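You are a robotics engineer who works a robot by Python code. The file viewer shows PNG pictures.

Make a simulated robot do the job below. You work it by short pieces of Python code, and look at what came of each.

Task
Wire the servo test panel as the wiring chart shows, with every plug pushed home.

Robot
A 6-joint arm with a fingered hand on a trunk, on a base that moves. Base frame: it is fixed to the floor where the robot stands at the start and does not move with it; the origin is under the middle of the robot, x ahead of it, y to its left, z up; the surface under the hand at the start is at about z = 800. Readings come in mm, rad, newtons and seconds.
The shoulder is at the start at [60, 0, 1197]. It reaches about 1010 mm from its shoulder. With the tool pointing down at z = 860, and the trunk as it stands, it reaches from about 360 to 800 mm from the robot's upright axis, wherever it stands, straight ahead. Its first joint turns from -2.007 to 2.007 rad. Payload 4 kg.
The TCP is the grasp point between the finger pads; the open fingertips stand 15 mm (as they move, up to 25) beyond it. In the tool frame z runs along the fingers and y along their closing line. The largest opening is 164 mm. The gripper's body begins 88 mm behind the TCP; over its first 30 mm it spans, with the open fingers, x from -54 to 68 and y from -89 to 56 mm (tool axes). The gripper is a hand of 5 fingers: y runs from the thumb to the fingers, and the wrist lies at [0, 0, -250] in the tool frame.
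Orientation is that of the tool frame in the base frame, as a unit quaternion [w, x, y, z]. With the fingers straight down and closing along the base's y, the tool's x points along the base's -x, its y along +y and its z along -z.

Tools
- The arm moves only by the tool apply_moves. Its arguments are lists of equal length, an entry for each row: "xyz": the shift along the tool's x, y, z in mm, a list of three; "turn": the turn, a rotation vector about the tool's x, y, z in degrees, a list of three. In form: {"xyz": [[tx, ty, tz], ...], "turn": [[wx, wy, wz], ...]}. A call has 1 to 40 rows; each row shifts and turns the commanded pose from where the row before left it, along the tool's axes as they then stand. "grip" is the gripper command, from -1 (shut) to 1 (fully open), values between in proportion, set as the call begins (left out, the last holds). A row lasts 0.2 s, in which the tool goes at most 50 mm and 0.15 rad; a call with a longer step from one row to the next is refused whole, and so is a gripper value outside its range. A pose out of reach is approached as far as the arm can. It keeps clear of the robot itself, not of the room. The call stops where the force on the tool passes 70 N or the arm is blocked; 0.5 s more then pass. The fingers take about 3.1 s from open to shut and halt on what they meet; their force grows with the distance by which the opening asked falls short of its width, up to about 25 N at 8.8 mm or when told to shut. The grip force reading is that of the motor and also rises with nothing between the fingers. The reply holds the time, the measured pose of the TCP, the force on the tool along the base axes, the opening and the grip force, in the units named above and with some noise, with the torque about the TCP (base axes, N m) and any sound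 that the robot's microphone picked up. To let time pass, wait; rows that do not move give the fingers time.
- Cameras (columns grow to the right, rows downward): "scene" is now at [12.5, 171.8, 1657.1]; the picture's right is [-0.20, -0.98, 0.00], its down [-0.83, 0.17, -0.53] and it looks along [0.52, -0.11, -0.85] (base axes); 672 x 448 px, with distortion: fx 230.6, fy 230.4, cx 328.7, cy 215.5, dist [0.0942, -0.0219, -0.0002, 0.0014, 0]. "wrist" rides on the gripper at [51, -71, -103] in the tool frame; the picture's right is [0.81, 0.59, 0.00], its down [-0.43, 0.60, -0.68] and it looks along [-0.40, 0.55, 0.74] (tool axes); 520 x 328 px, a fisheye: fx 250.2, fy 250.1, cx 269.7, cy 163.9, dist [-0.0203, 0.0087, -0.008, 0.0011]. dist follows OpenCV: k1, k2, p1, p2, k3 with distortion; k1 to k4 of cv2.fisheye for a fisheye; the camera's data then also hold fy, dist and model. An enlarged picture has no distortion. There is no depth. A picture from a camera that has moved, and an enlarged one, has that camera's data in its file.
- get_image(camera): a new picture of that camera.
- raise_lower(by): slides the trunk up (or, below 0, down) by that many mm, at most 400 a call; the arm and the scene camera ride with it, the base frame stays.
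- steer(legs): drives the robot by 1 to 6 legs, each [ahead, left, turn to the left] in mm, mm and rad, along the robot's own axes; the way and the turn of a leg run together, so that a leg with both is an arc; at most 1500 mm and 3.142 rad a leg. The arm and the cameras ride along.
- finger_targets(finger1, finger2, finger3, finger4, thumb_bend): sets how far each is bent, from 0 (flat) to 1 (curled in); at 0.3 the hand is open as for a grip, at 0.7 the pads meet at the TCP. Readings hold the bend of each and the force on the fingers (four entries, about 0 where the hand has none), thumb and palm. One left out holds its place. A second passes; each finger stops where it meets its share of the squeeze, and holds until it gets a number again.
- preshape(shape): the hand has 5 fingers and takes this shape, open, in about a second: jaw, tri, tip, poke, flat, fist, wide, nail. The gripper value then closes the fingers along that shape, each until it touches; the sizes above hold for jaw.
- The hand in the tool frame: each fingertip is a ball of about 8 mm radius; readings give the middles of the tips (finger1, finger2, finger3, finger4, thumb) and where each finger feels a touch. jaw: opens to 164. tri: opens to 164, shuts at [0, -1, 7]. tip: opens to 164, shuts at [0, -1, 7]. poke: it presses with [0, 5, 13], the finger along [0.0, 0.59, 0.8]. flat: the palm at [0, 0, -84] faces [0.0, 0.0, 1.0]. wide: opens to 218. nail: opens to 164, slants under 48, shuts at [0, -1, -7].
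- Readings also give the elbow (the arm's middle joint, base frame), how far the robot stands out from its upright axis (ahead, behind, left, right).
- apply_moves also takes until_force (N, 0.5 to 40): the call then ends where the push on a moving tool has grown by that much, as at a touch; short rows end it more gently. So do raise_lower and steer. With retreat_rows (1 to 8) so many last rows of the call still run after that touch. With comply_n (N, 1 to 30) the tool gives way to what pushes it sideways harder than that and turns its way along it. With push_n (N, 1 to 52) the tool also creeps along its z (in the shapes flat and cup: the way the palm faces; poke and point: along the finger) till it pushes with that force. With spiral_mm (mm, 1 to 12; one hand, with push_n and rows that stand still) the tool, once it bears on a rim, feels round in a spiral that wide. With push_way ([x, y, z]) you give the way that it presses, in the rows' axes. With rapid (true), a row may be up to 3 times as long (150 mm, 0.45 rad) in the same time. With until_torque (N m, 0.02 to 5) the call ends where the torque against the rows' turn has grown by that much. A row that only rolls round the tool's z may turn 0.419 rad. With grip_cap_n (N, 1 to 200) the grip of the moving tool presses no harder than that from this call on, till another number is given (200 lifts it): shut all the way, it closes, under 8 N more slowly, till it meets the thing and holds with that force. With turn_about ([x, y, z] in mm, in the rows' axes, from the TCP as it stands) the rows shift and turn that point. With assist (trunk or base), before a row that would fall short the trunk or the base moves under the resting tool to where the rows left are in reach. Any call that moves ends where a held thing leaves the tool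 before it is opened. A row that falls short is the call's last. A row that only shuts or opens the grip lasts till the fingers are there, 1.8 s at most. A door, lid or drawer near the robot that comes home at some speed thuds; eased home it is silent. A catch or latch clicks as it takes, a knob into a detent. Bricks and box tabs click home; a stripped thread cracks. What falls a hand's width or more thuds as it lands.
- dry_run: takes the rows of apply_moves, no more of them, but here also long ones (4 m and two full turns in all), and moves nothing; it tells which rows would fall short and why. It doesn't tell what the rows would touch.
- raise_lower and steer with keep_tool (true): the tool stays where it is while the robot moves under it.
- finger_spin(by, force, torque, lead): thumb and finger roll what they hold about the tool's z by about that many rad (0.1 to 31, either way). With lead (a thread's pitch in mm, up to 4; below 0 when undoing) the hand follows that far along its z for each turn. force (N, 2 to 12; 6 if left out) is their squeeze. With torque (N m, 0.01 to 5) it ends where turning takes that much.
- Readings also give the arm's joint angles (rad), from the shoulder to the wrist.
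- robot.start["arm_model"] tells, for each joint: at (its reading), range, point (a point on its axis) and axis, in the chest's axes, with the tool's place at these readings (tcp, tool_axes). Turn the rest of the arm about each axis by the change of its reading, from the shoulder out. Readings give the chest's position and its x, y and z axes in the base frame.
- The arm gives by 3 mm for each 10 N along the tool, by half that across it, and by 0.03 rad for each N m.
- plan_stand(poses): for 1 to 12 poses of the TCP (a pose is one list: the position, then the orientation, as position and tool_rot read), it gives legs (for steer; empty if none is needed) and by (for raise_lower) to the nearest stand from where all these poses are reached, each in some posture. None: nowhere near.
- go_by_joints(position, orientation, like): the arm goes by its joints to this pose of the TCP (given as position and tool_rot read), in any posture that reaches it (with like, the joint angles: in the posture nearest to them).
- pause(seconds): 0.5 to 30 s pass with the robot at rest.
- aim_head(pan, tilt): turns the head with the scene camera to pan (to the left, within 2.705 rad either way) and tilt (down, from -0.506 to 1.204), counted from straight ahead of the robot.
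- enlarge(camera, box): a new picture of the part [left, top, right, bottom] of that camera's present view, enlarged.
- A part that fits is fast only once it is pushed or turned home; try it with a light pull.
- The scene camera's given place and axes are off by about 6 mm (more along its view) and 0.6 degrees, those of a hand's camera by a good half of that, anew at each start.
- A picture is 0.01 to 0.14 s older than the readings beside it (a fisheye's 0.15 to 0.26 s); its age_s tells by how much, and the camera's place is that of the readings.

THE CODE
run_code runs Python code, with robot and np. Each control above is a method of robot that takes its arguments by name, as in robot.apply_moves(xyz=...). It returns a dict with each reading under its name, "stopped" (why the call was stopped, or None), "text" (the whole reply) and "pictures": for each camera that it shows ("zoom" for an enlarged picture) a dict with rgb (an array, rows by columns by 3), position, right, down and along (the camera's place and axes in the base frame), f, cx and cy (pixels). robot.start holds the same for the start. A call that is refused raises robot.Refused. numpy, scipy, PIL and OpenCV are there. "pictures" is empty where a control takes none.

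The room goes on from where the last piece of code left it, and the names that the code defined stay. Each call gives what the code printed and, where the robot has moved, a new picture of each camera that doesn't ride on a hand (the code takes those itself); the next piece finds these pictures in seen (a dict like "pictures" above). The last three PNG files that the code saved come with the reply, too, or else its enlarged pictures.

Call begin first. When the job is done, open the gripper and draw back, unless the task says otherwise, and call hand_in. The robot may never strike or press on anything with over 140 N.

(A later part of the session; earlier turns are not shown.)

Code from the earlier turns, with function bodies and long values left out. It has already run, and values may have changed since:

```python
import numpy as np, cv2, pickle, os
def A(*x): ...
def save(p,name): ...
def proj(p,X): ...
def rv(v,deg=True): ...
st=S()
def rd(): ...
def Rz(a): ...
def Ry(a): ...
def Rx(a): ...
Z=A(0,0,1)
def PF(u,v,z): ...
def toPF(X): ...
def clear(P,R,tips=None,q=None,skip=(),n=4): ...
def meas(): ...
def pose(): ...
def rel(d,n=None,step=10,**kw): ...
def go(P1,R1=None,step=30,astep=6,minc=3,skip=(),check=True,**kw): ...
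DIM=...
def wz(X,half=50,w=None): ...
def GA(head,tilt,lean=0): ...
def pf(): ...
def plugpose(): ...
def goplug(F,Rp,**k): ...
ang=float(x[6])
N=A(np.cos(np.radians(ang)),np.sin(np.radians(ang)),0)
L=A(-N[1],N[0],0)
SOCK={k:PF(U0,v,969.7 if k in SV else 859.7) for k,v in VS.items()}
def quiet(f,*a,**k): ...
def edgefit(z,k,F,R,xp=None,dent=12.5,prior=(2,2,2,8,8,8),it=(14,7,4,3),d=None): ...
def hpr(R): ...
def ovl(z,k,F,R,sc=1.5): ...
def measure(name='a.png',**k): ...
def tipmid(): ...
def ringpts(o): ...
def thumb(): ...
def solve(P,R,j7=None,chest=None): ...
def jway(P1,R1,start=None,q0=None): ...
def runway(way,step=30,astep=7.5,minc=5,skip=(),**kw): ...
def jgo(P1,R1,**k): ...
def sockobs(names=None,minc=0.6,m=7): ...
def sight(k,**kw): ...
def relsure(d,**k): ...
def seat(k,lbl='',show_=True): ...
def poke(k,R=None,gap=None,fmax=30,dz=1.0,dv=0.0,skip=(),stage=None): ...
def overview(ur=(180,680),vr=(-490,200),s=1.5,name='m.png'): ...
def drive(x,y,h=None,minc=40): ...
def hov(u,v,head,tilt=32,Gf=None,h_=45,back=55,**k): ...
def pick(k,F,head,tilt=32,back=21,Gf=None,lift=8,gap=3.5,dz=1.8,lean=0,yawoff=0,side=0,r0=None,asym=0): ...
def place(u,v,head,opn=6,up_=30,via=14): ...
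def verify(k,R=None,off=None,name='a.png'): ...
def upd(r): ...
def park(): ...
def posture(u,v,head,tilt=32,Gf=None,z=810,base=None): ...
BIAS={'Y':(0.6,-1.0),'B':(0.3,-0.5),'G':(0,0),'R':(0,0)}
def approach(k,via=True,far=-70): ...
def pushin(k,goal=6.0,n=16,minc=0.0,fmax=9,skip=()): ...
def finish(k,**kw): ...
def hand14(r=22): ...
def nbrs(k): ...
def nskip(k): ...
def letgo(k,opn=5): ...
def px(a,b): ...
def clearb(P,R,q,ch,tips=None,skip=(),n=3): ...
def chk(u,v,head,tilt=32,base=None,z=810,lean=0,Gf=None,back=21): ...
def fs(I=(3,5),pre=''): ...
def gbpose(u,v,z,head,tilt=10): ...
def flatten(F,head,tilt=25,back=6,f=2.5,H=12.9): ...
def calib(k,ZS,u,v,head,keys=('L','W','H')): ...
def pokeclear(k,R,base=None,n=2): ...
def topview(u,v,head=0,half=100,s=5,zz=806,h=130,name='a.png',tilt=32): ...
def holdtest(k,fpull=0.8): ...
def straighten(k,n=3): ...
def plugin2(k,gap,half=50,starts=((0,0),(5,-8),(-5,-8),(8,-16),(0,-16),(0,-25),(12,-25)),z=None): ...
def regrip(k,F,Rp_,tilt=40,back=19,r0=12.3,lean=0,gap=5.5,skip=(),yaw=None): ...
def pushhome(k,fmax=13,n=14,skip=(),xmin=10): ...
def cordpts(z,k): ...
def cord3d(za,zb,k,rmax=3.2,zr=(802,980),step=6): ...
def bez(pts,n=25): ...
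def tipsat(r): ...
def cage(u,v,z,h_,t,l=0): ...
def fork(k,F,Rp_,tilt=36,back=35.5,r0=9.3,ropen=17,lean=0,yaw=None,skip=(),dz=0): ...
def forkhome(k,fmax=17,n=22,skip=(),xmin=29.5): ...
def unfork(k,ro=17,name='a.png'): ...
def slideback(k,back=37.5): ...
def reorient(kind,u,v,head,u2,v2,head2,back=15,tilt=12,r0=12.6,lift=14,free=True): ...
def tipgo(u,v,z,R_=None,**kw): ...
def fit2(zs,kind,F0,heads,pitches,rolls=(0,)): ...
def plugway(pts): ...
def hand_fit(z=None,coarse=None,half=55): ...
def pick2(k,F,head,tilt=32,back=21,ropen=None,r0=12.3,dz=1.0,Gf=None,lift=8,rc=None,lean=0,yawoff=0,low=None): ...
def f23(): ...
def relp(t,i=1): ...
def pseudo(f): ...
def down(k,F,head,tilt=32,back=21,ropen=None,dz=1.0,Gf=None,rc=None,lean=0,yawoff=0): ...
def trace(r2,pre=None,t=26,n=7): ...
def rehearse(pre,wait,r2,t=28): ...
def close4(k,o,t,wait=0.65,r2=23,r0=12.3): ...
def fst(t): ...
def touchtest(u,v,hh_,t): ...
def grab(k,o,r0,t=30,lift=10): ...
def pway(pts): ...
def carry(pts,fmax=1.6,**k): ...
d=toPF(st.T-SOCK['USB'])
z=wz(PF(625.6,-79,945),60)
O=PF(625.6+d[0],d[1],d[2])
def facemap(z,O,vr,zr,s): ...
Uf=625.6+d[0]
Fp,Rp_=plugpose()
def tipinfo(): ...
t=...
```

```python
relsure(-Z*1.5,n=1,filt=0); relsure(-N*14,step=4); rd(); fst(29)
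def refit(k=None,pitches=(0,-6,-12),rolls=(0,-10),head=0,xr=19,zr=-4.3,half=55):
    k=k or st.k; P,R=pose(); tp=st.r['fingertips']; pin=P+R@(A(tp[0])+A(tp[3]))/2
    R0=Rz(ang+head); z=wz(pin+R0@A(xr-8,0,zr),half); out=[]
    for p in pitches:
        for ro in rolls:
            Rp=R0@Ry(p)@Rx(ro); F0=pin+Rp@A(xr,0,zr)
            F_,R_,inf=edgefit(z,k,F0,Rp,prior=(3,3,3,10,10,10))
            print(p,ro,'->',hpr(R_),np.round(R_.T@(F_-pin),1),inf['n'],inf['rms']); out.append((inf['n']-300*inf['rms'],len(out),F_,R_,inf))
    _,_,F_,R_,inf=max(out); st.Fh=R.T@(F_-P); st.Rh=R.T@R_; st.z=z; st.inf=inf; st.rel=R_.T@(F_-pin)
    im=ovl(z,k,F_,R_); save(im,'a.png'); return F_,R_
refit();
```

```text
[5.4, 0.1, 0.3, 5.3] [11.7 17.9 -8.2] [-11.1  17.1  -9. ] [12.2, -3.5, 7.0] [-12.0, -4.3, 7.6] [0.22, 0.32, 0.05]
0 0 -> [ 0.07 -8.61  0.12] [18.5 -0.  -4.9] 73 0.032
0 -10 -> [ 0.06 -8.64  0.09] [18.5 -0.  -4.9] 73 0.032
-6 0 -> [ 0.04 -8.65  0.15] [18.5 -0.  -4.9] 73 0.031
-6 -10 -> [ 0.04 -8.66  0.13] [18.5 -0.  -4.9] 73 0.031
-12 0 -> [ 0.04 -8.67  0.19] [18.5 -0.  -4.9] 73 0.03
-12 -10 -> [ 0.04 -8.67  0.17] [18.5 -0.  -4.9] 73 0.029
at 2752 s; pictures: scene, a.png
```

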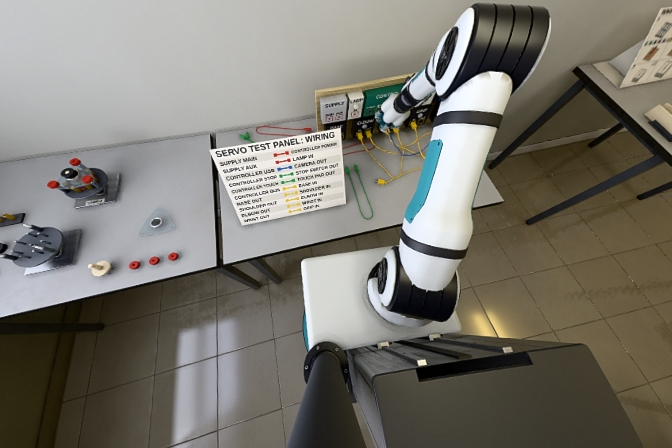

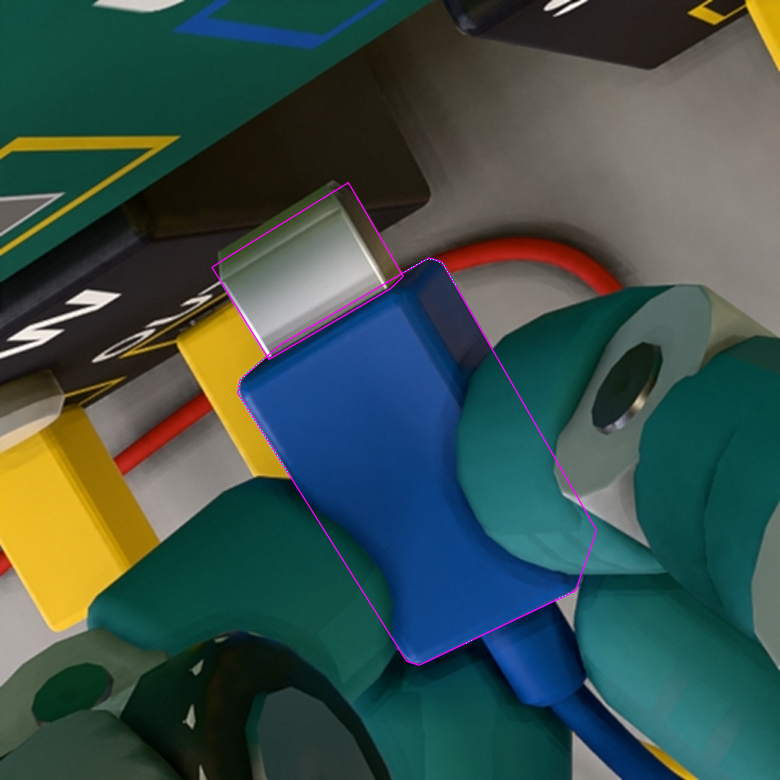

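```python
Fp,Rp_=plugpose(); t=toPF(Fp+Rp_@A(8.5,0,2.25)); print(t[0]-Uf,t[2])
relsure(Z*(945.5-t[2]),n=1,filt=0); relsure(N*(5.0-(t[0]-Uf)),step=3); rd()
for i in range(5):
    rel(Z*1.2,n=2,filt=0); rd()
    F_,R_=quiet(refit,pitches=(-6,),rolls=(0,),xr=18.5,zr=-4.9); t=toPF(F_+R_@A(8.5,0,2.25))
    print('tip %.1f %.1f'%(t[0]-Uf,t[2]),hpr(R_),np.round(st.rel,1),st.inf['n'],np.round(toPF(st.r['mean force']),1),st.r['finger forces'][:4],st.r['fingertips'][0],st.r['fingertips'][3])
    if hpr(R_)[1]>-3.5 or st.rel[2]<-6 or min(pf())<3.5: break
relsure(-Z*1.5,n=1,filt=0); relsure(-N*14,step=4); rd(); fst(29)
refit(pitches=(-2,-8),rolls=(0,),xr=18.5,zr=-4.9);
```

```text
-8.024140107813082 948.7309865835123
tip 5.1 946.0 [-0.05 -9.14 -1.69] [18.4  0.4 -5.7] 65 [-0.2 -0.3  0.2] [5.4, 0.2, 0.3, 5.2] [12.2, -3.5, 7.0] [-12.0, -4.3, 7.6]
tip 5.1 947.2 [-0.18 -9.23 -1.54] [18.4  0.4 -5.7] 67 [ 0.3 -0.1  0.1] [5.5, 0.2, 0.4, 5.3] [12.2, -3.5, 7.0] [-12.0, -4.3, 7.6]
tip 5.3 946.5 [ 0.06 -3.98 -1.28] [18.7  0.2 -5.2] 119 [-0.2 -0.4 -0.7] [5.4, 0.3, 0.2, 5.1] [12.2, -3.5, 7.0] [-12.0, -4.3, 7.6]
tip 5.2 946.8 [ 0.45 -1.65 -0.75] [18.7  0.  -5. ] 123 [-0.1  0.1 -1.1] [5.2, 0.4, 0.1, 5.1] [12.2, -3.5, 7.0] [-12.0, -4.3, 7.6]
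[5.6, 0.2, 0.3, 5.5] [11.7 17.9 -8.2] [-11.1  17.1  -9. ] [12.2, -3.5, 7.0] [-12.0, -4.3, 7.6] [0.1, 0.19, 0.0]
-2 0 -> [ 0.13 -8.31  0.49] [18.6 -0.1 -4.9] 74 0.033
-8 0 -> [ 0.11 -8.35  0.52] [18.6 -0.1 -4.9] 74 0.032
at 2761 s; pictures: scene, a.png
```

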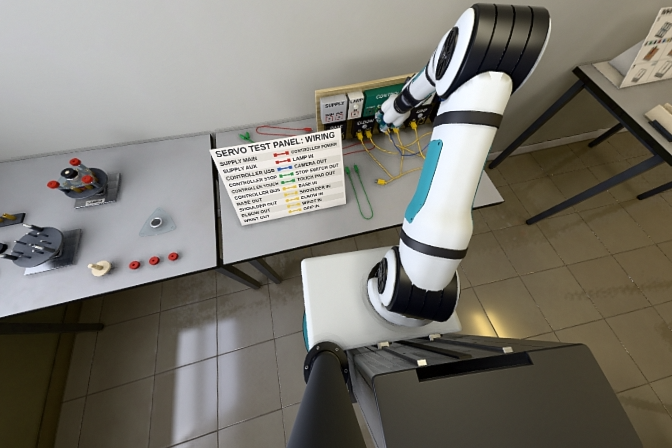

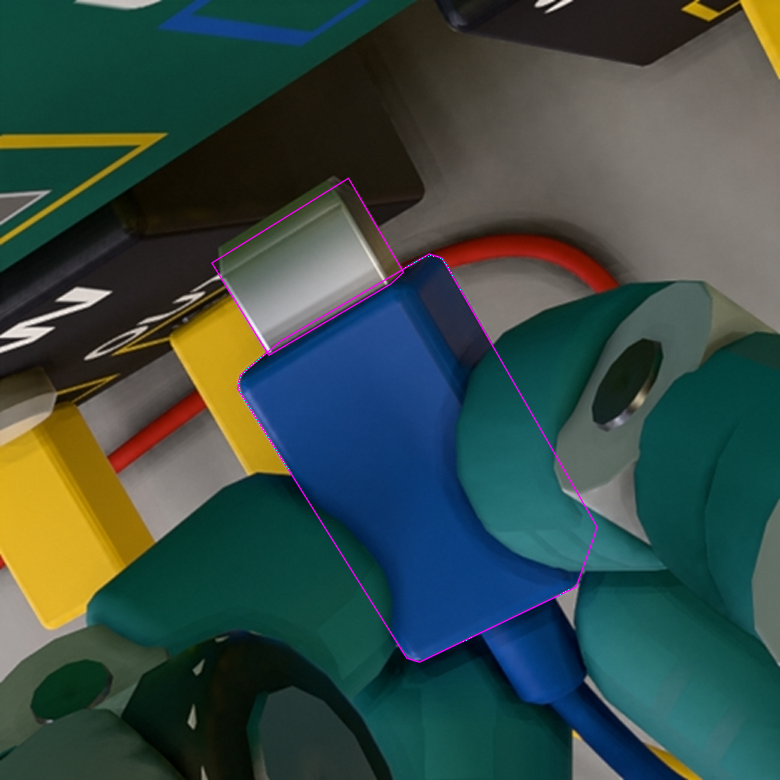

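```python
def aimp(dep,dv=0,dz=0,pitch=0,**k):
    Rp=Rz(ang)@Ry(pitch)
    return goplug(st.T+N*dep+L*dv+Z*dz-Rp@A(DIM[st.k]['Lm'],0,0),Rp,**k)
st.sk='USB'; st.T=SOCK['USB'].copy()
relsure(-N*14,step=5)
dv,dz=BIAS['B']
aimp(-24,0,0,-5,step=10,astep=3); rd(); sight('USB'); hand_fit()
aimp(-11,dv,dz,-5,step=6,minc=0); rd(); sight('USB'); hand_fit()
aimp(-3,dv,dz,-5,step=3,minc=-3); rd(); seat('USB','at -3')
print(clear(*pose()))
save(ovl(st.z,'B',*plugpose()),'a.png')
```

```text
sight [ 0.06 -0.54  0.69] rms 0.06 POWER BUS STOP
no sight
at -3 gap 11.7 tip [-3.25  0.99 -0.69] hpr [-0.01 -5.27  0.6 ] pinch [18.55 -0.13 -4.88] F [-0.09  0.13 -0.15] (5.4, 5.4) face q18 0.4 0.0
[(13.6, 'upper', 'f5l0'), (42.1, 'lower', 'f4l2'), (45.6, 'board', 'f5l0'), (60.2, 'knob', 'f1l2')]
at 2766 s; pictures: scene, a.png
```

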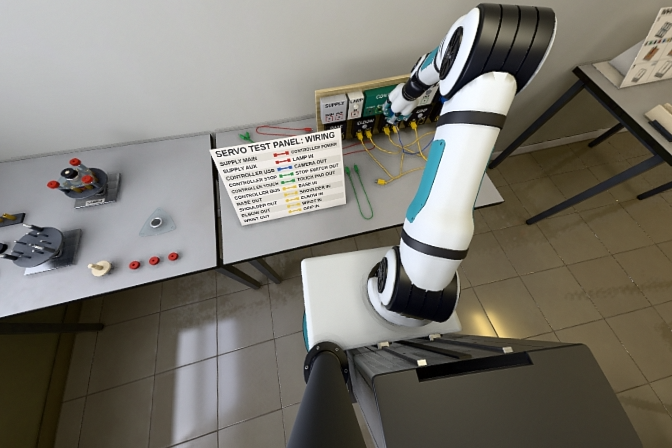

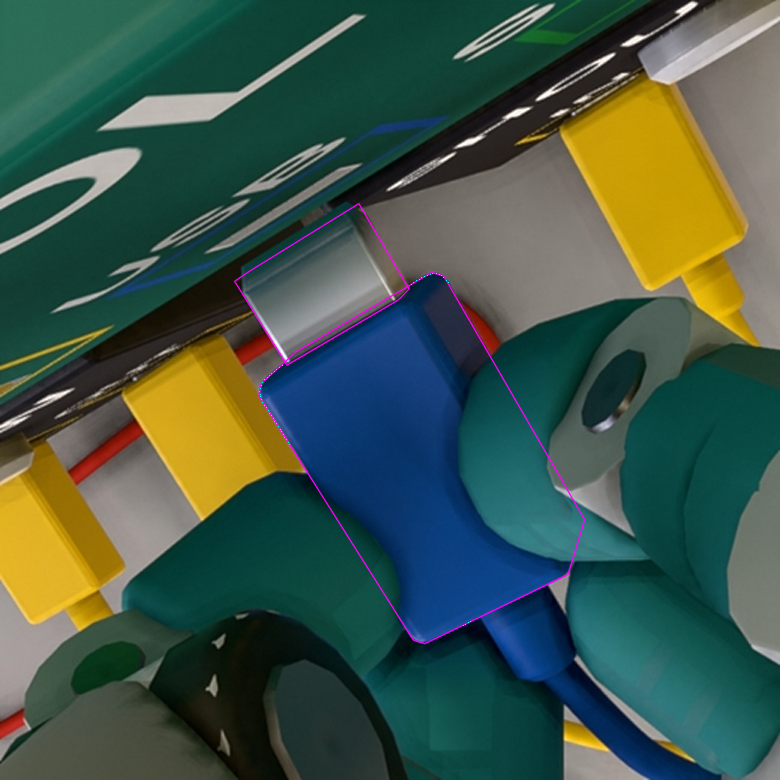

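```python
def stepin(k,adv,dv=0,dz=0,lbl=''):
    r=quiet(rel,N*adv+L*dv+Z*dz,n=2,filt=0); rd()
    gap,t,e=seat(k,show_=False); f=toPF(st.r['mean force'])
    print(lbl,'gap %.1f'%gap,'tip',np.round(t,1),'hpr',np.round(e,1),'rel',np.round(st.rel,1),'n',st.inf['n'],'F',np.round(f,1),st.r['finger forces'][:5],'SND' if getattr(st,'snd',False) else '')
    return gap,t,e,f
st.snd=False
for i in range(8):
    gap,t,e,f=stepin('USB',1.3)
    if f[0]<-3 or gap<5.5: break
save(ovl(st.z,'B',*plugpose()),'a.png')
```

```text
gap 10.7 tip [-2.2  1.1 -0.7] hpr [-0.  -5.2  0.7] rel [18.6 -0.1 -4.8] n 51 F [-0.   0.2 -0.1] [5.4, 0.2, 0.2, 5.3, 0.1] 
 gap 9.6 tip [-1.2  0.8 -0.7] hpr [-0.1 -5.3  0.7] rel [18.5 -0.1 -4.9] n 51 F [ 0.2 -0.1 -0.6] [5.4, 0.2, 0.3, 5.3, 0.0] 
BAD FIT 44 0.042
 gap 8.0 tip [ 0.4  1.8 -0.7] hpr [-0.1 -5.3  0.7] rel [18.9 -0.1 -4.6] n 44 F [-0.7 -0.7 -0.6] [5.6, 0.4, 0.3, 5.1, 0.1] 
BAD FIT 48 0.045
 gap 7.0 tip [ 1.5  1.5 -0.7] hpr [-0.1 -5.3  0.7] rel [18.9 -0.1 -4.6] n 48 F [-2.3 -0.4 -0.4] [5.6, 0.6, 0.3, 5.4, 0.0] 
BAD FIT 45 0.045
 gap 6.5 tip [ 2.   1.3 -0.7] hpr [-0.1 -5.3  0.7] rel [18.9 -0.1 -4.6] n 45 F [-2.6 -0.1 -0.7] [5.6, 0.7, 0.4, 5.4, 0.0] 
BAD FIT 35 0.02
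 gap 4.6 tip [ 3.9  1.  -0.7] hpr [-0.1 -5.3  0.7] rel [16.8 -0.  -6.2] n 35 F [-4.3 -1.  -0.8] [4.6, 1.6, 0.7, 3.8, 0.0]
at 2773 s; pictures: scene, a.png
```

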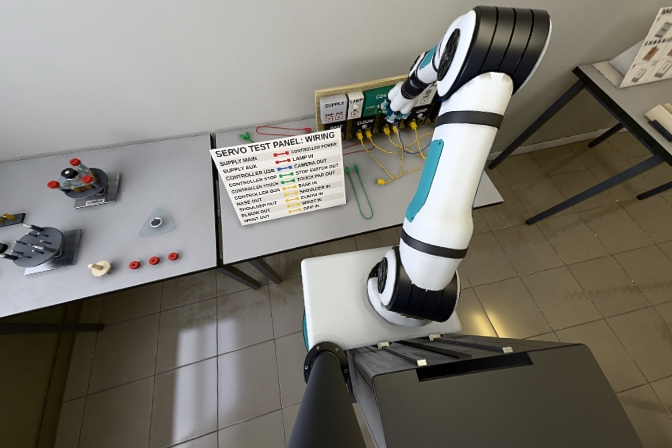

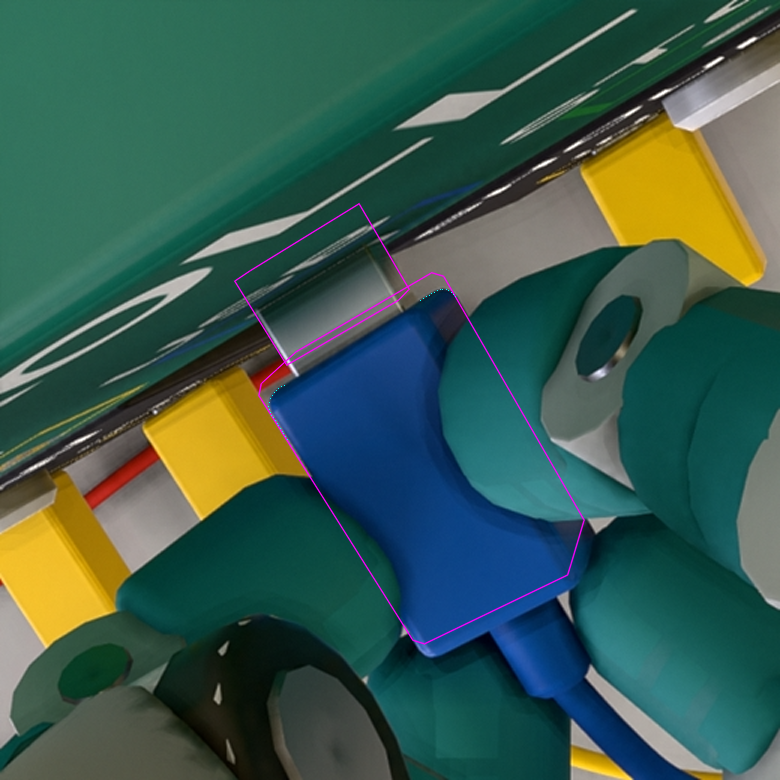

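```python
def seat2(k,pr=(2,2,2,5,5,5),half=55):
    P,R=pose(); F0=P+R@st.Fh; R0=R@st.Rh
    z=wz(F0-R0[:,0]*8,half); st.z=z
    F_,R_,inf=edgefit(z,st.k,F0,R0,prior=pr); st.inf=inf
    if inf['n']>=30 and inf['rms']<0.1: st.Fh=R.T@(F_-P); st.Rh=R.T@R_
    else: F_,R_=F0,R0
    tp=st.r['fingertips']; pin=P+R@(A(tp[0])+A(tp[3]))/2; st.rel=R_.T@(F_-pin)
    f=toPF(st.r['mean force']); T=st.T-N*0.25*f[0]
    gap=-(F_-T)@N; t=toPF(F_+R_[:,0]*DIM[st.k]['Lm']-T); st.gap=gap
    bk=[np.round(R_.T@(P+R@A(tp[i])-F_),1) for i in (1,2)]
    print('gap %.1f'%gap,'tip',np.round(t,1),'hpr',np.round(hpr(R_),1),'rel',np.round(st.rel,1),'n',inf['n'],'F',np.round(f,1),st.r['finger forces'][:5],'f23',*bk,'SND' if getattr(st,'snd',False) else '')
    return gap,t,hpr(R_),f
rd(); fst(26); seat2('USB'); seat2('USB'); print(clear(*meas()))
save(ovl(st.z,'B',*plugpose()),'a.png')
```

```text
[4.8, 1.7, 0.7, 3.9] [11.2 17.9 -7.7] [-10.6  19.7  -6.9] [13.2, -6.2, 7.3] [-12.6, -5.8, 6.0] [-3.81, -1.57, -0.32]
gap 5.9 tip [ 2.6  1.3 -1.9] hpr [ 0.9 -2.1  1. ] rel [15.6 -0.2 -6. ] n 61 F [-4.  -1.2 -0.3] [4.8, 1.7, 0.7, 3.9, 0.0] f23 [-34.3 -11.6  -2.1] [-36.7  10.1  -2.2] 
gap 6.0 tip [ 2.5  1.2 -1.6] hpr [ 1.1 -1.9  1.6] rel [15.6 -0.4 -5.6] n 60 F [-4.  -1.2 -0.3] [4.8, 1.7, 0.7, 3.9, 0.0] f23 [-34.3 -11.5  -2.4] [-36.7  10.3  -2.7] 
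[(6.7, 'upper', 'f5l0'), (38.7, 'board', 'f5l0'), (38.7, 'lower', 'f1l2'), (57.3, 'knob', 'f2l2')]
at 2774 s; pictures: scene, a.png
```

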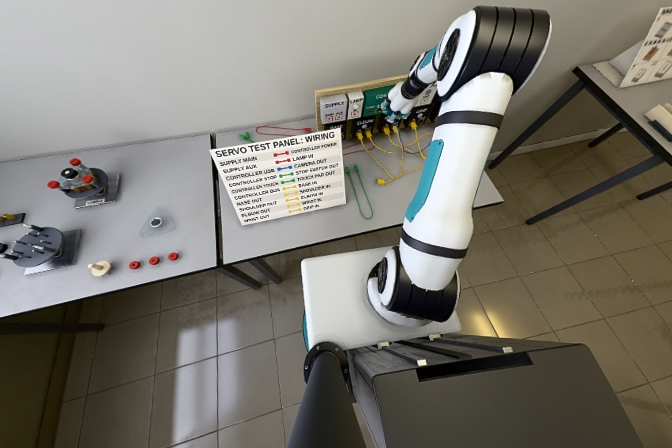

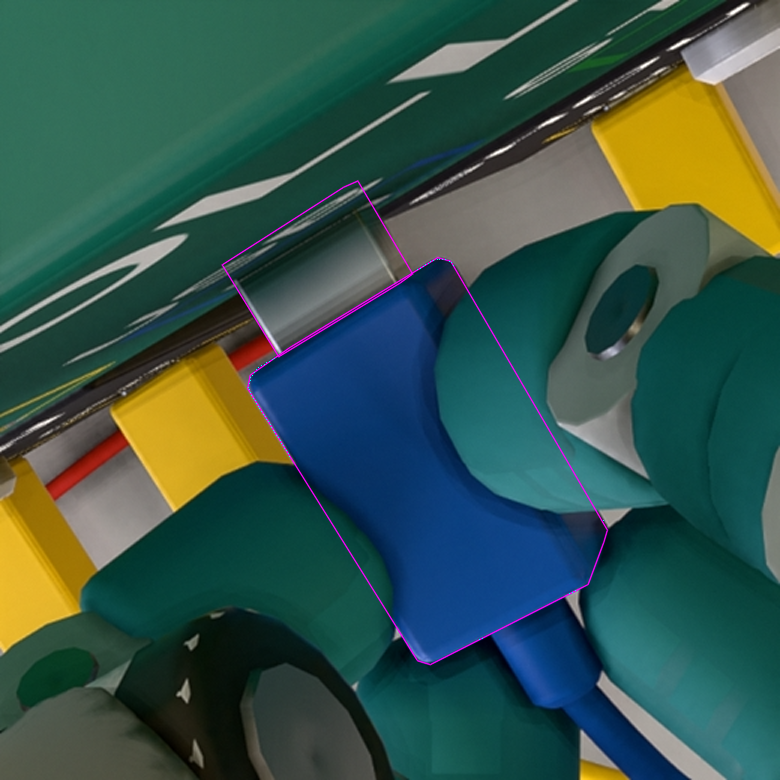

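```python
def pushb(k,adv,dv=0,dz=0,dt=0):
    P,R=pose(); tp=st.r['fingertips']; pin=P+R@(A(tp[0])+A(tp[3]))/2
    Q=rv(L*(-dt)); P1=pin+Q@(P-pin)+N*adv+L*dv+Z*dz
    quiet(go,P1,Q@R,check=False,step=1,filt=0); rd()
    return seat2(k)
st.snd=False
f=toPF(st.r['mean force'])
for i in range(7):
    gap,t,e,f=pushb('USB',1.1,dv=np.clip(0.2*f[1],-0.5,0.5),dz=np.clip(0.12*f[2],-0.4,0.4),dt=0.4)
    if st.snd or f[0]<-13 or abs(f[1])>4 or abs(f[2])>4 or max(abs(e[:2]))>9: break
print(clear(*meas()))
save(ovl(st.z,'B',*plugpose()),'a.png')
```

```text
gap 5.8 tip [ 2.7  0.2 -0.6] hpr [-2.6 -6.2  1. ] rel [16.8 -0.1 -4.6] n 50 F [-3.5 -0.4 -0.1] [3.0, 1.9, 1.3, 2.1, 0.0] f23 [-32.6 -13.   -0.3] [-34.7   9.1  -2.1] 
gap 5.6 tip [ 2.7 -1.8 -0.9] hpr [-11.1  -6.    2.7] rel [16.5  0.9 -4.8] n 53 F [-4.8  1.9 -0.8] [7.9, 2.0, 4.2, 5.5, 0.0] f23 [-31.4 -14.4   0.2] [-34.5   9.3  -0.8] 
[(4.5, 'upper', 'f5l0'), (36.5, 'board', 'f5l0'), (36.8, 'lower', 'f4l2'), (57.3, 'knob', 'f1l2')]
at 2777 s; pictures: scene, a.png
```

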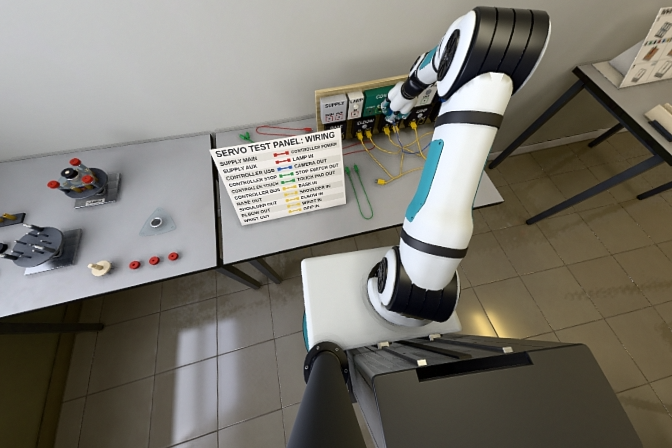

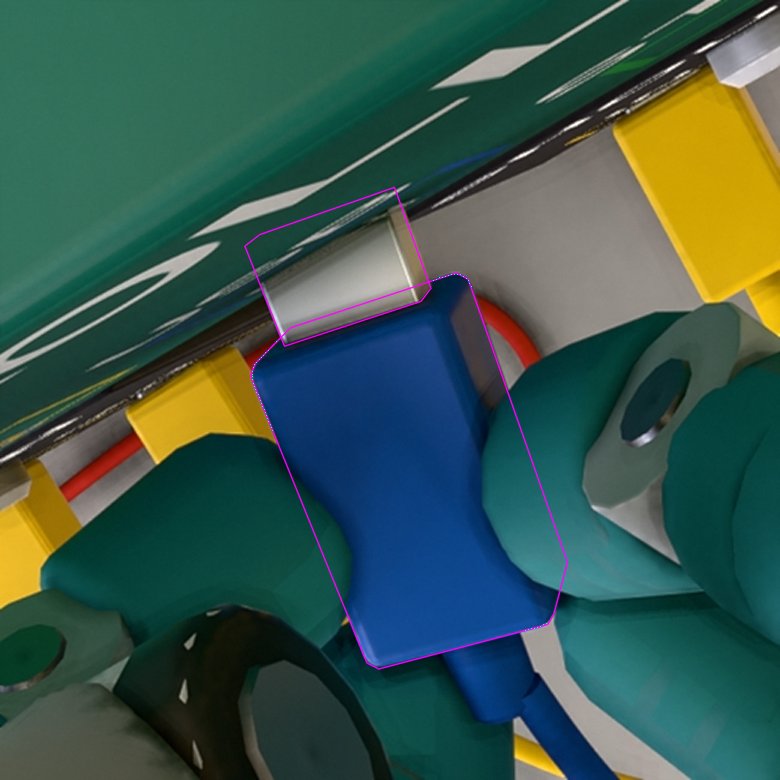

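```python
def swing(k,dy,dp=0,adv=0,dv=0,dz=0):
    P,R=pose(); Fp,Rp_=plugpose(); c=Fp+Rp_[:,0]*(DIM[st.k]['Lm']-1.5)
    Q=rv(Z*dy)@rv(L*dp)
    quiet(go,c+Q@(P-c)+N*adv+L*dv+Z*dz,Q@R,check=False,step=1.2,astep=1.5,filt=0); rd()
    return seat2(k)
for i in range(2):
    gap,t,e,f=swing('USB',3.5,1.0,dv=0.8)
    fst(26)
print(clear(*meas()))
save(ovl(st.z,'B',*plugpose()),'a.png')
```

```text
gap 4.9 tip [ 3.5 -1.  -0.9] hpr [-7.6 -5.   2.5] rel [ 8.9  0.1 -5.1] n 2 F [-1.8 -3.2  0.6] [8.5, 0.5, 6.1, 1.9, 0.1] f23 [-33.  -17.5  -2.4] [-36.4  -0.9  -1.2] 
[8.5, 0.5, 6.1, 1.9] [ 10.6  20.8 -10. ] [-6.2 20.4 -7.9] [14.2, -9.8, 10.2] [-14.4, -10.5, 9.0] [-1.49, -3.33, 0.6]
gap 5.0 tip [ 3.5 -0.1 -0.9] hpr [-4.1 -4.1  2.3] rel [ 8.6  1.4 -5.6] n 19 F [-2.  -4.1 -0. ] [8.7, 0.6, 6.0, 1.2, 0.1] f23 [-33.  -17.5  -2.4] [-36.6  -0.7  -0.1] 
[8.7, 0.6, 6.0, 1.2] [ 10.6  20.8 -10. ] [-6.4 20.7 -6.9] [16.3, -9.4, 9.4] [-13.7, -11.0, 9.0] [-1.58, -4.29, -0.01]
[(2.9, 'upper', 'f5l0'), (34.9, 'board', 'f5l0'), (35.8, 'lower', 'f1l2'), (55.1, 'knob', 'f2l2')]
at 2780 s; pictures: scene, a.png
```

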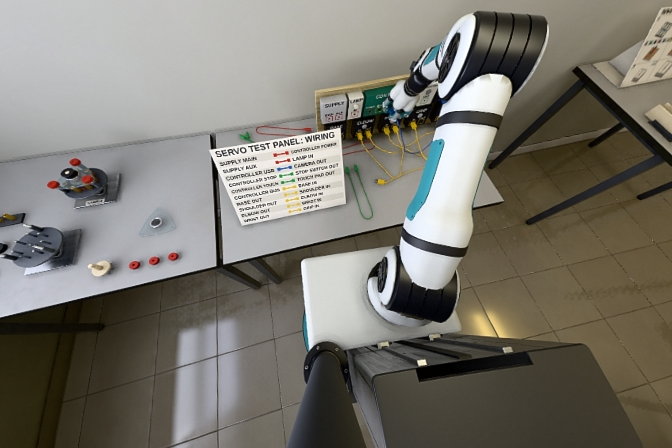

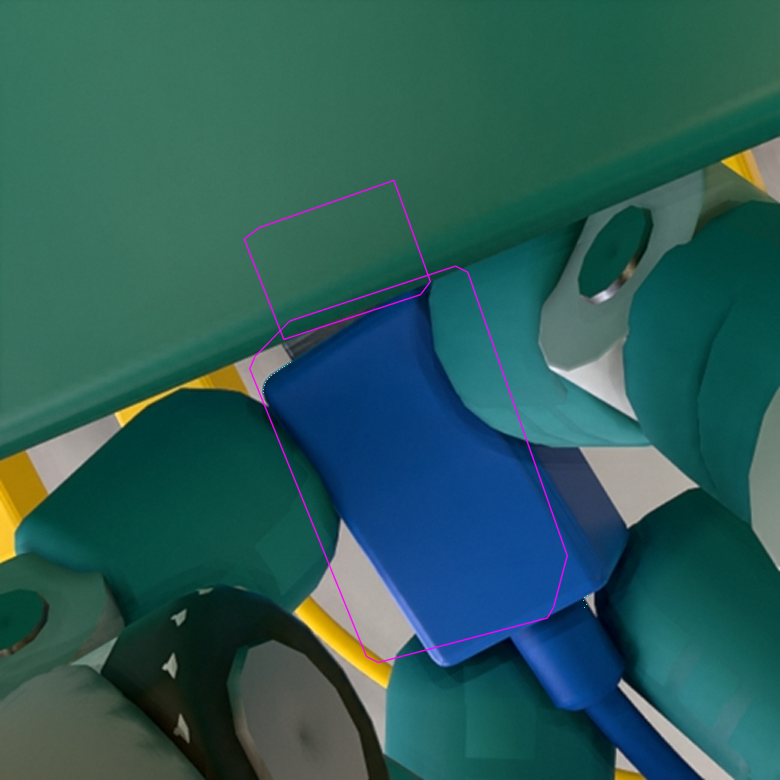

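```python
def refit2(k,yaws=(-8,0,8,14),pitches=(-4,),gaps=(5.5,),half=55,kind=None):
    kind=kind or st.k; P,R=pose(); z=wz(st.T-N*15,half); st.z=z; out=[]
    for y in yaws:
      for p in pitches:
        for g in gaps:
            Rp=Rz(ang+y)@Ry(p); F0=st.T-Rp[:,0]*g+L*BIAS[kind][0]+Z*BIAS[kind][1]
            F_,R_,inf=edgefit(z,kind,F0,Rp,prior=(3,3,2,6,6,8))
            print(y,p,g,'->',np.round(hpr(R_),1),np.round(toPF(F_-st.T),1),inf['n'],inf['rms']); out.append((inf['n']-300*inf['rms'],len(out),F_,R_,inf))
    _,_,F_,R_,inf=max(out); st.Fh=R.T@(F_-P); st.Rh=R.T@R_; st.inf=inf
    return F_,R_
rd(); refit2('USB',gaps=(3,6)); seat2('USB'); fst(26)
save(ovl(st.z,'B',*plugpose()),'a.png')
```

```text
-8 -4 3 -> [-8. -4.  0.] [-3.   1.2 -0.9] 0 9
-8 -4 6 -> [-6.5 -0.2 -1.1] [-7.2  0.1 -1.4] 17 0.015
0 -4 3 -> [-3.3 -3.3  0.4] [-3.1 -0.2 -1.1] 4 0.205
0 -4 6 -> [ 4.  -0.8 -4.5] [-5.8  0.1 -1.3] 21 0.027
8 -4 3 -> [ 9.2 -0.  -2.8] [-5.3  0.7 -2.1] 76 0.021
8 -4 6 -> [ 9.1 -0.4 -3.3] [-5.3  0.8 -2.2] 73 0.016
14 -4 3 -> [ 9.2 -0.2 -2.9] [-5.3  0.8 -2. ] 75 0.016
14 -4 6 -> [ 9.2 -0.3 -2.8] [-5.3  0.8 -2. ] 73 0.019
gap 5.8 tip [ 2.6  2.2 -2.2] hpr [ 9.1 -0.4 -3.7] rel [ 8.3  0.4 -5.7] n 71 F [-2.  -4.7  0.3] [8.7, 0.6, 6.0, 1.2, 0.0] f23 [-35.   -9.6  -5. ] [-34.1   8.   -1.3] 
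[8.7, 0.6, 6.0, 1.2] [ 10.6  20.8 -10. ] [-7.1 19.7 -7. ] [16.3, -9.4, 9.4] [-13.7, -11.0, 9.0] [-1.55, -4.84, 0.34]
at 2781 s; pictures: scene, a.png
```

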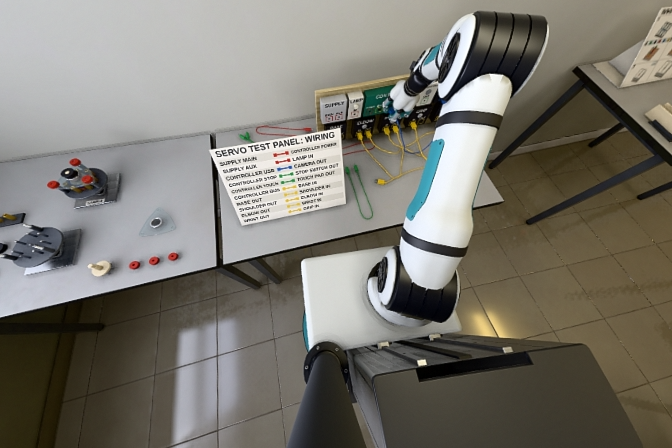

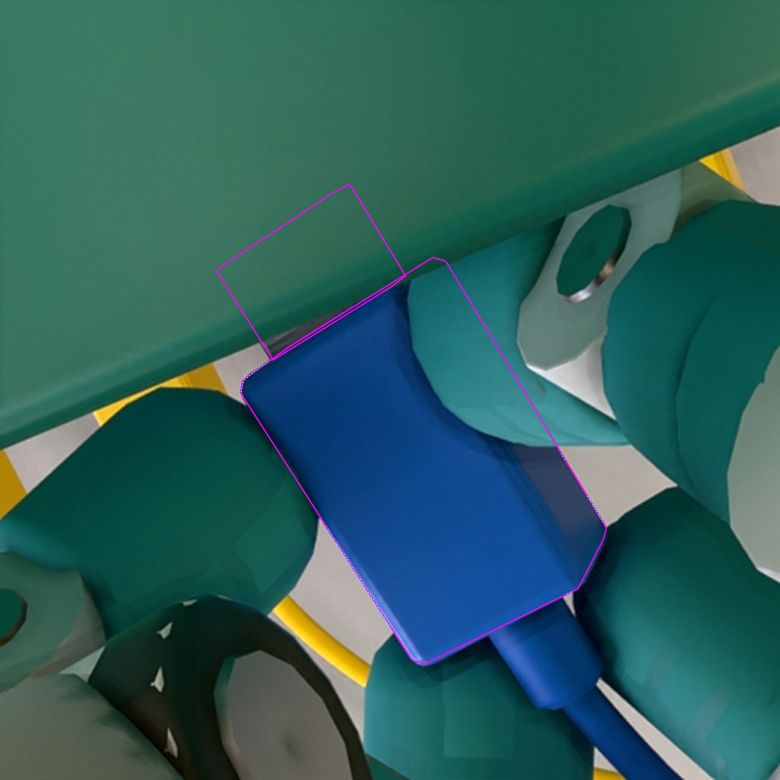

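```python
def adj(k,dy=0,dt=0,adv=0,dv=0,dz=0,cx=-20):
    P,R=pose(); Fp,Rp_=plugpose(); c=Fp+Rp_[:,0]*(DIM[st.k]['Lm']-1.5); c2=Fp+Rp_[:,0]*cx
    Q2=rv(L*(-dt)); P=c2+Q2@(P-c2); R=Q2@R
    Q=rv(Z*dy)
    quiet(go,c+Q@(P-c)+N*adv+L*dv+Z*dz,Q@R,check=False,step=1.2,astep=1.5,filt=0); rd()
    o=seat2(k)
    if st.inf['n']<45: quiet(refit2,k,yaws=(-10,-4,2,8),pitches=(-3,),gaps=(3,6)); o=seat2(k)
    return o
gap,t,e,f=adj('USB',dy=-3,dt=1.3,dv=-1.0,adv=0.3); fst(26)
if abs(e[0])<12 and st.inf['n']>=45:
    gap,t,e,f=adj('USB',dy=-np.clip(e[0]*0.6,-3,3),dt=1.3,dv=np.clip(0.25*f[1],-1,1),adv=0.3); fst(26)
print(clear(*meas()))
save(ovl(st.z,'B',*plugpose()),'a.png')
```

```text
gap 5.6 tip [ 2.8  2.2 -1.2] hpr [ 8.4 -2.2 -3.5] rel [ 8.3  0.5 -5.5] n 74 F [-2.3 -2.8 -0.4] [7.1, 0.6, 6.3, 2.0, 0.0] f23 [-35.6  -9.   -5. ] [-34.6   7.1  -0.6] 
[7.1, 0.6, 6.3, 2.0] [ 10.6  20.8 -10. ] [-5.6 20.5 -6.1] [15.7, -9.7, 9.4] [-13.7, -11.0, 9.0] [-2.01, -2.99, -0.45]
gap 5.6 tip [ 2.8  1.8 -0.5] hpr [ 6.5 -3.3 -3.6] rel [ 8.9  0.1 -5.2] n 72 F [-3.2 -2.5 -0.8] [7.0, 0.7, 6.3, 1.9, 0.0] f23 [-34.7 -10.   -4.9] [-34.5   7.6  -0.7] 
[7.0, 0.7, 6.3, 1.9] [12.1 19.7 -9.7] [-5.6 20.5 -6.1] [15.7, -9.7, 9.4] [-14.3, -9.7, 8.7] [-2.91, -2.83, -0.76]
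[(5.0, 'upper', 'f5l0'), (36.8, 'lower', 'f1l2'), (37.0, 'board', 'f5l0'), (55.1, 'knob', 'f2l2')]
at 2783 s; pictures: scene, a.png
```

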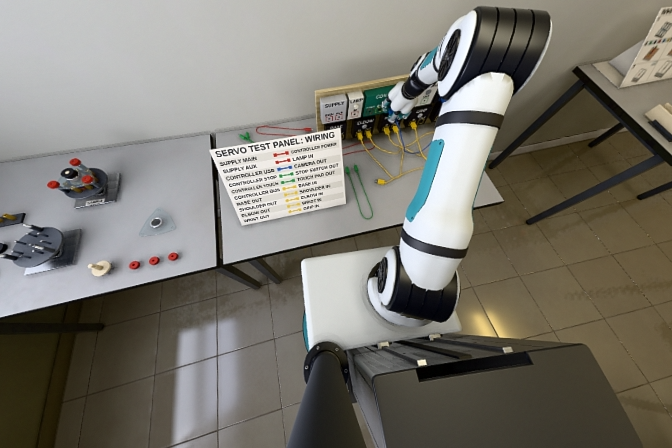

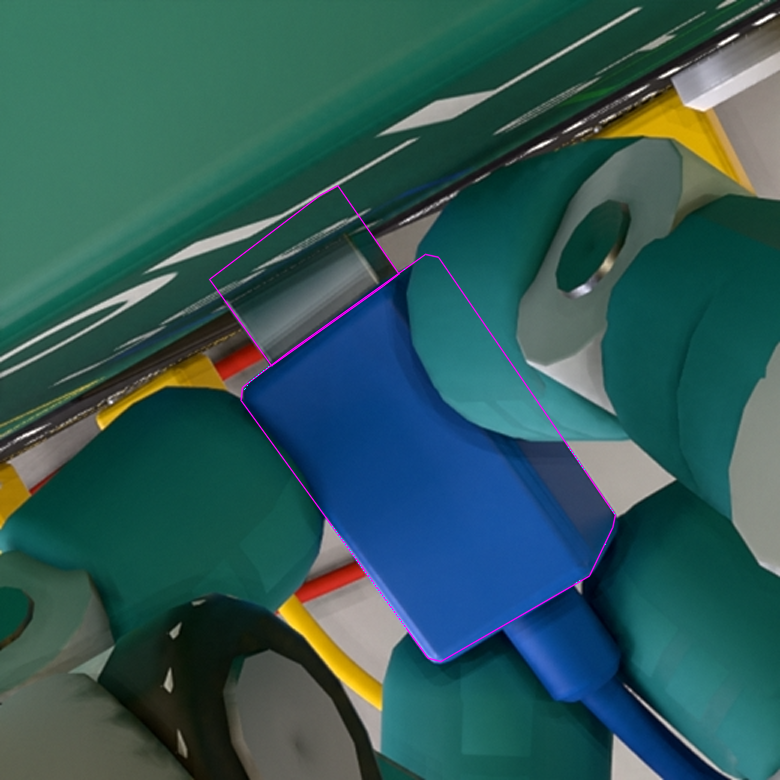

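```python
st.snd=False
for i in range(6):
    gap,t,e,f=adj('USB',dy=-np.clip(e[0]*0.35,-2,2),dt=0.6,dv=np.clip(0.25*f[1],-0.8,0.8),dz=np.clip(0.12*f[2],-0.4,0.4),adv=1.0)
    c=clear(*meas())[0]
    if st.snd or f[0]<-14 or abs(f[1])>5 or abs(f[2])>4 or max(abs(e[:2]))>11 or st.inf['n']<30 or c[0]<0: break
fst(29); print(clear(*meas()))
save(ovl(st.z,'B',*plugpose()),'a.png')
```

```text
gap 5.0 tip [ 3.5  1.1 -0.3] hpr [ 4.5 -3.9 -3.7] rel [ 9.3 -2.  -5.5] n 14 F [-4.5 -0.3 -1.1] [5.2, 0.8, 5.5, 3.5, 0.0] f23 [-29.6  -8.8   0.6] [-30.4  19.6  -4. ] 
gap 5.8 tip [ 2.5 -1.3 -0.1] hpr [-13.1  -4.2   5.6] rel [ 8.8  0.2 -5.2] n 49 F [-4.5 -0.3 -1.1] [5.2, 0.8, 5.5, 3.5, 0.0] f23 [-24.8 -17.2   2.5] [-34.    8.8  -5.9] 
[5.2, 0.8, 5.5, 3.5] [10.5 14.7 -4.8] [-17.7  16.3 -10.4] [13.0, -7.0, 7.6] [-15.8, -11.6, 9.8] [-4.42, -0.78, -1.13]
[(3.3, 'upper', 'f4l2'), (35.3, 'board', 'f4l2'), (35.6, 'lower', 'f4l2'), (58.3, 'knob', 'f2l2')]
at 2785 s; pictures: scene, a.png
```

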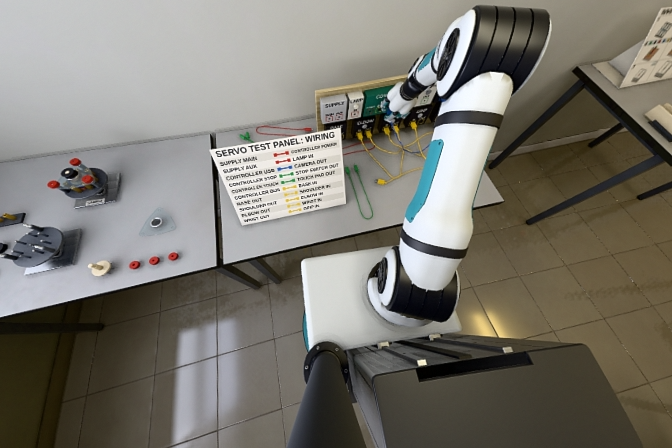

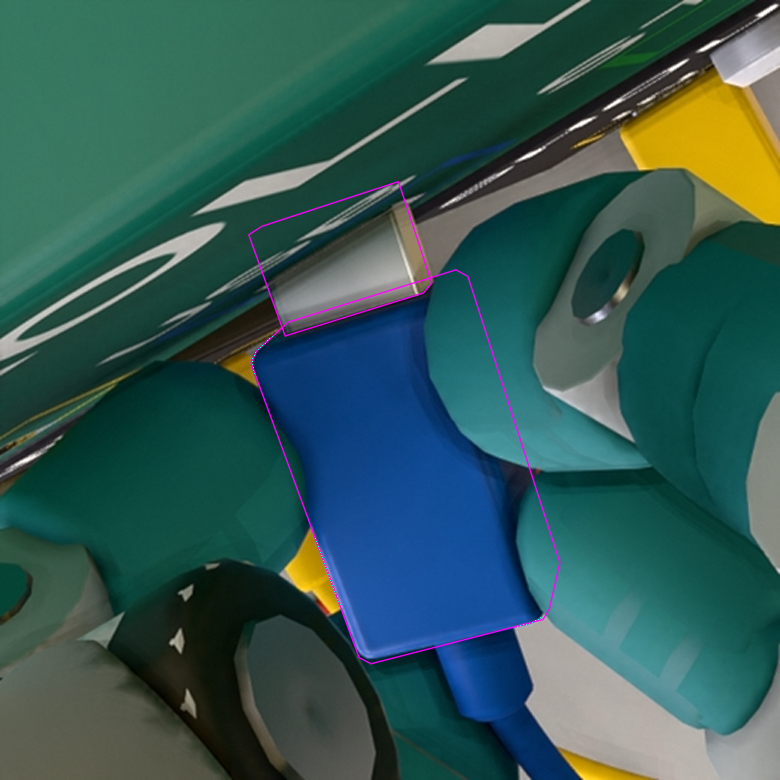

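```python
gap,t,e,f=adj('USB',dy=2.0,adv=-0.9,dv=0.3); fst(29); print(hpr(pose()[1]@GA(0,29).T@Rz(ang)))
gap,t,e,f=adj('USB',dy=0,adv=0,dv=0); fst(29)
print(clear(*meas()))
save(ovl(st.z,'B',*plugpose()),'a.png')
```

```text
gap 6.1 tip [ 2.2 -0.9 -1. ] hpr [-10.8  -3.8   1.6] rel [ 8.5  0.5 -5.8] n 49 F [-2.9  0.3 -1.1] [4.8, 0.9, 4.8, 3.8, 0.1] f23 [-25.1 -17.2   2. ] [-34.1   8.1  -3.9] 
[4.8, 0.9, 4.8, 3.8] [10.5 14.7 -4.8] [-16.4  16.7  -9.7] [13.1, -7.7, 8.3] [-15.8, -11.6, 9.8] [-2.94, 0.02, -1.09]
[ 3.57  1.31 -1.93]
gap 6.2 tip [ 2.1 -0.7 -1.2] hpr [-10.5  -3.4   1.1] rel [ 8.5  0.6 -5.9] n 48 F [-3.3  0.3 -1.2] [4.9, 0.9, 4.7, 3.8, 0.0] f23 [-25.1 -17.2   1.9] [-34.    8.1  -3.8] 
[4.9, 0.9, 4.7, 3.8] [10.5 14.7 -4.8] [-16.4  16.7  -9.7] [13.1, -7.7, 8.3] [-15.8, -11.6, 9.8] [-3.3, -0.05, -1.19]
[(4.4, 'upper', 'f4l2'), (35.3, 'lower', 'f4l2'), (36.4, 'board', 'f4l2'), (57.4, 'knob', 'f2l2')]
at 2787 s; pictures: scene, a.png
```

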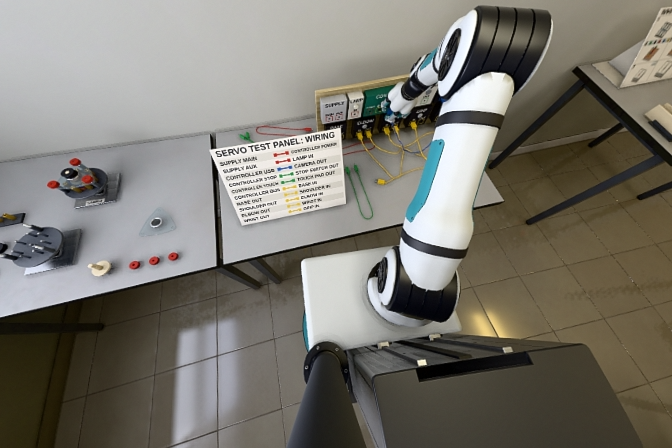

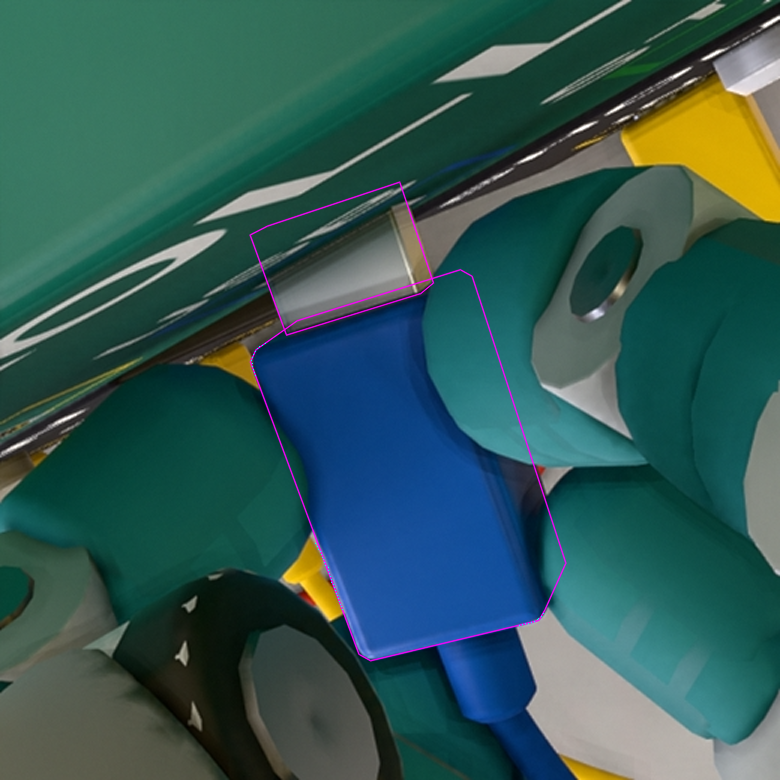

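```python
for i in range(5):
    gap,t,e,f=adj('USB',dy=np.clip(-e[0]*0.5,-1.8,1.8),dt=0.3,dv=np.clip(0.2*f[1],-0.5,0.5),dz=np.clip(0.15*f[2],-0.3,0.3),adv=np.clip(0.3*(3.2+f[0]),-0.3,0.4))
    print('    ',st.r['fingertips'][:4])
    if abs(e[0])<2.5 or abs(f[1])>3 or st.inf['n']<30: break
print(clear(*meas()))
save(ovl(st.z,'B',*plugpose()),'a.png')
```

```text
gap 5.9 tip [ 2.6 -0.2 -1.3] hpr [-7.  -1.6  3.3] rel [ 9.   0.3 -5.3] n 54 F [-2.7  0.6 -1.2] [4.4, 0.9, 4.9, 4.2, 0.1] f23 [-25.9 -16.6   1.3] [-33.1   8.2  -5.7] 
     [[13.1, -7.7, 8.3], [10.5, 10.6, 4.9], [-15.8, 14.2, 8.5], [-15.8, -11.6, 9.8]]
gap 6.2 tip [ 2.2 -0.3 -0.9] hpr [-5.7 -1.9  5.8] rel [ 8.9  0.  -5. ] n 54 F [-4.1  0.5 -0.7] [4.9, 0.9, 5.3, 3.9, 0.0] f23 [-25.7 -16.6   1.7] [-33.1   7.8  -6.4] 
     [[13.1, -7.7, 8.3], [10.5, 10.6, 4.9], [-15.8, 14.2, 8.5], [-15.8, -11.6, 9.8]]
gap 6.3 tip [ 2.2 -0.3 -0. ] hpr [-3.8 -2.1  8.3] rel [ 9.1 -0.2 -4.1] n 52 F [-3.8  0.3 -0.5] [4.5, 0.8, 5.1, 4.0, 0.0] f23 [-25.9 -16.5   1.5] [-33.3   7.6  -7.6] 
     [[13.1, -7.7, 8.3], [10.5, 10.6, 4.9], [-15.8, 14.2, 8.5], [-15.8, -11.6, 9.8]]
gap 6.2 tip [ 2.3  0.2 -0.3] hpr [-1.8 -1.7 10. ] rel [ 9.2 -0.1 -4.3] n 53 F [-3.   0.6 -0.6] [4.5, 0.9, 4.6, 4.2, 0.0] f23 [-26.  -16.6   1.9] [-33.2   7.2  -8. ] 
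     [[13.1, -7.7, 8.3], [10.5, 10.6, 4.9], [-15.8, 14.2, 8.5], [-15.8, -11.6, 9.8]]
[(4.6, 'upper', 'f1l1'), (36.2, 'lower', 'f1l2'), (36.6, 'board', 'f1l1'), (55.7, 'knob', 'f2l2')]
at 2791 s; pictures: scene, a.png
```

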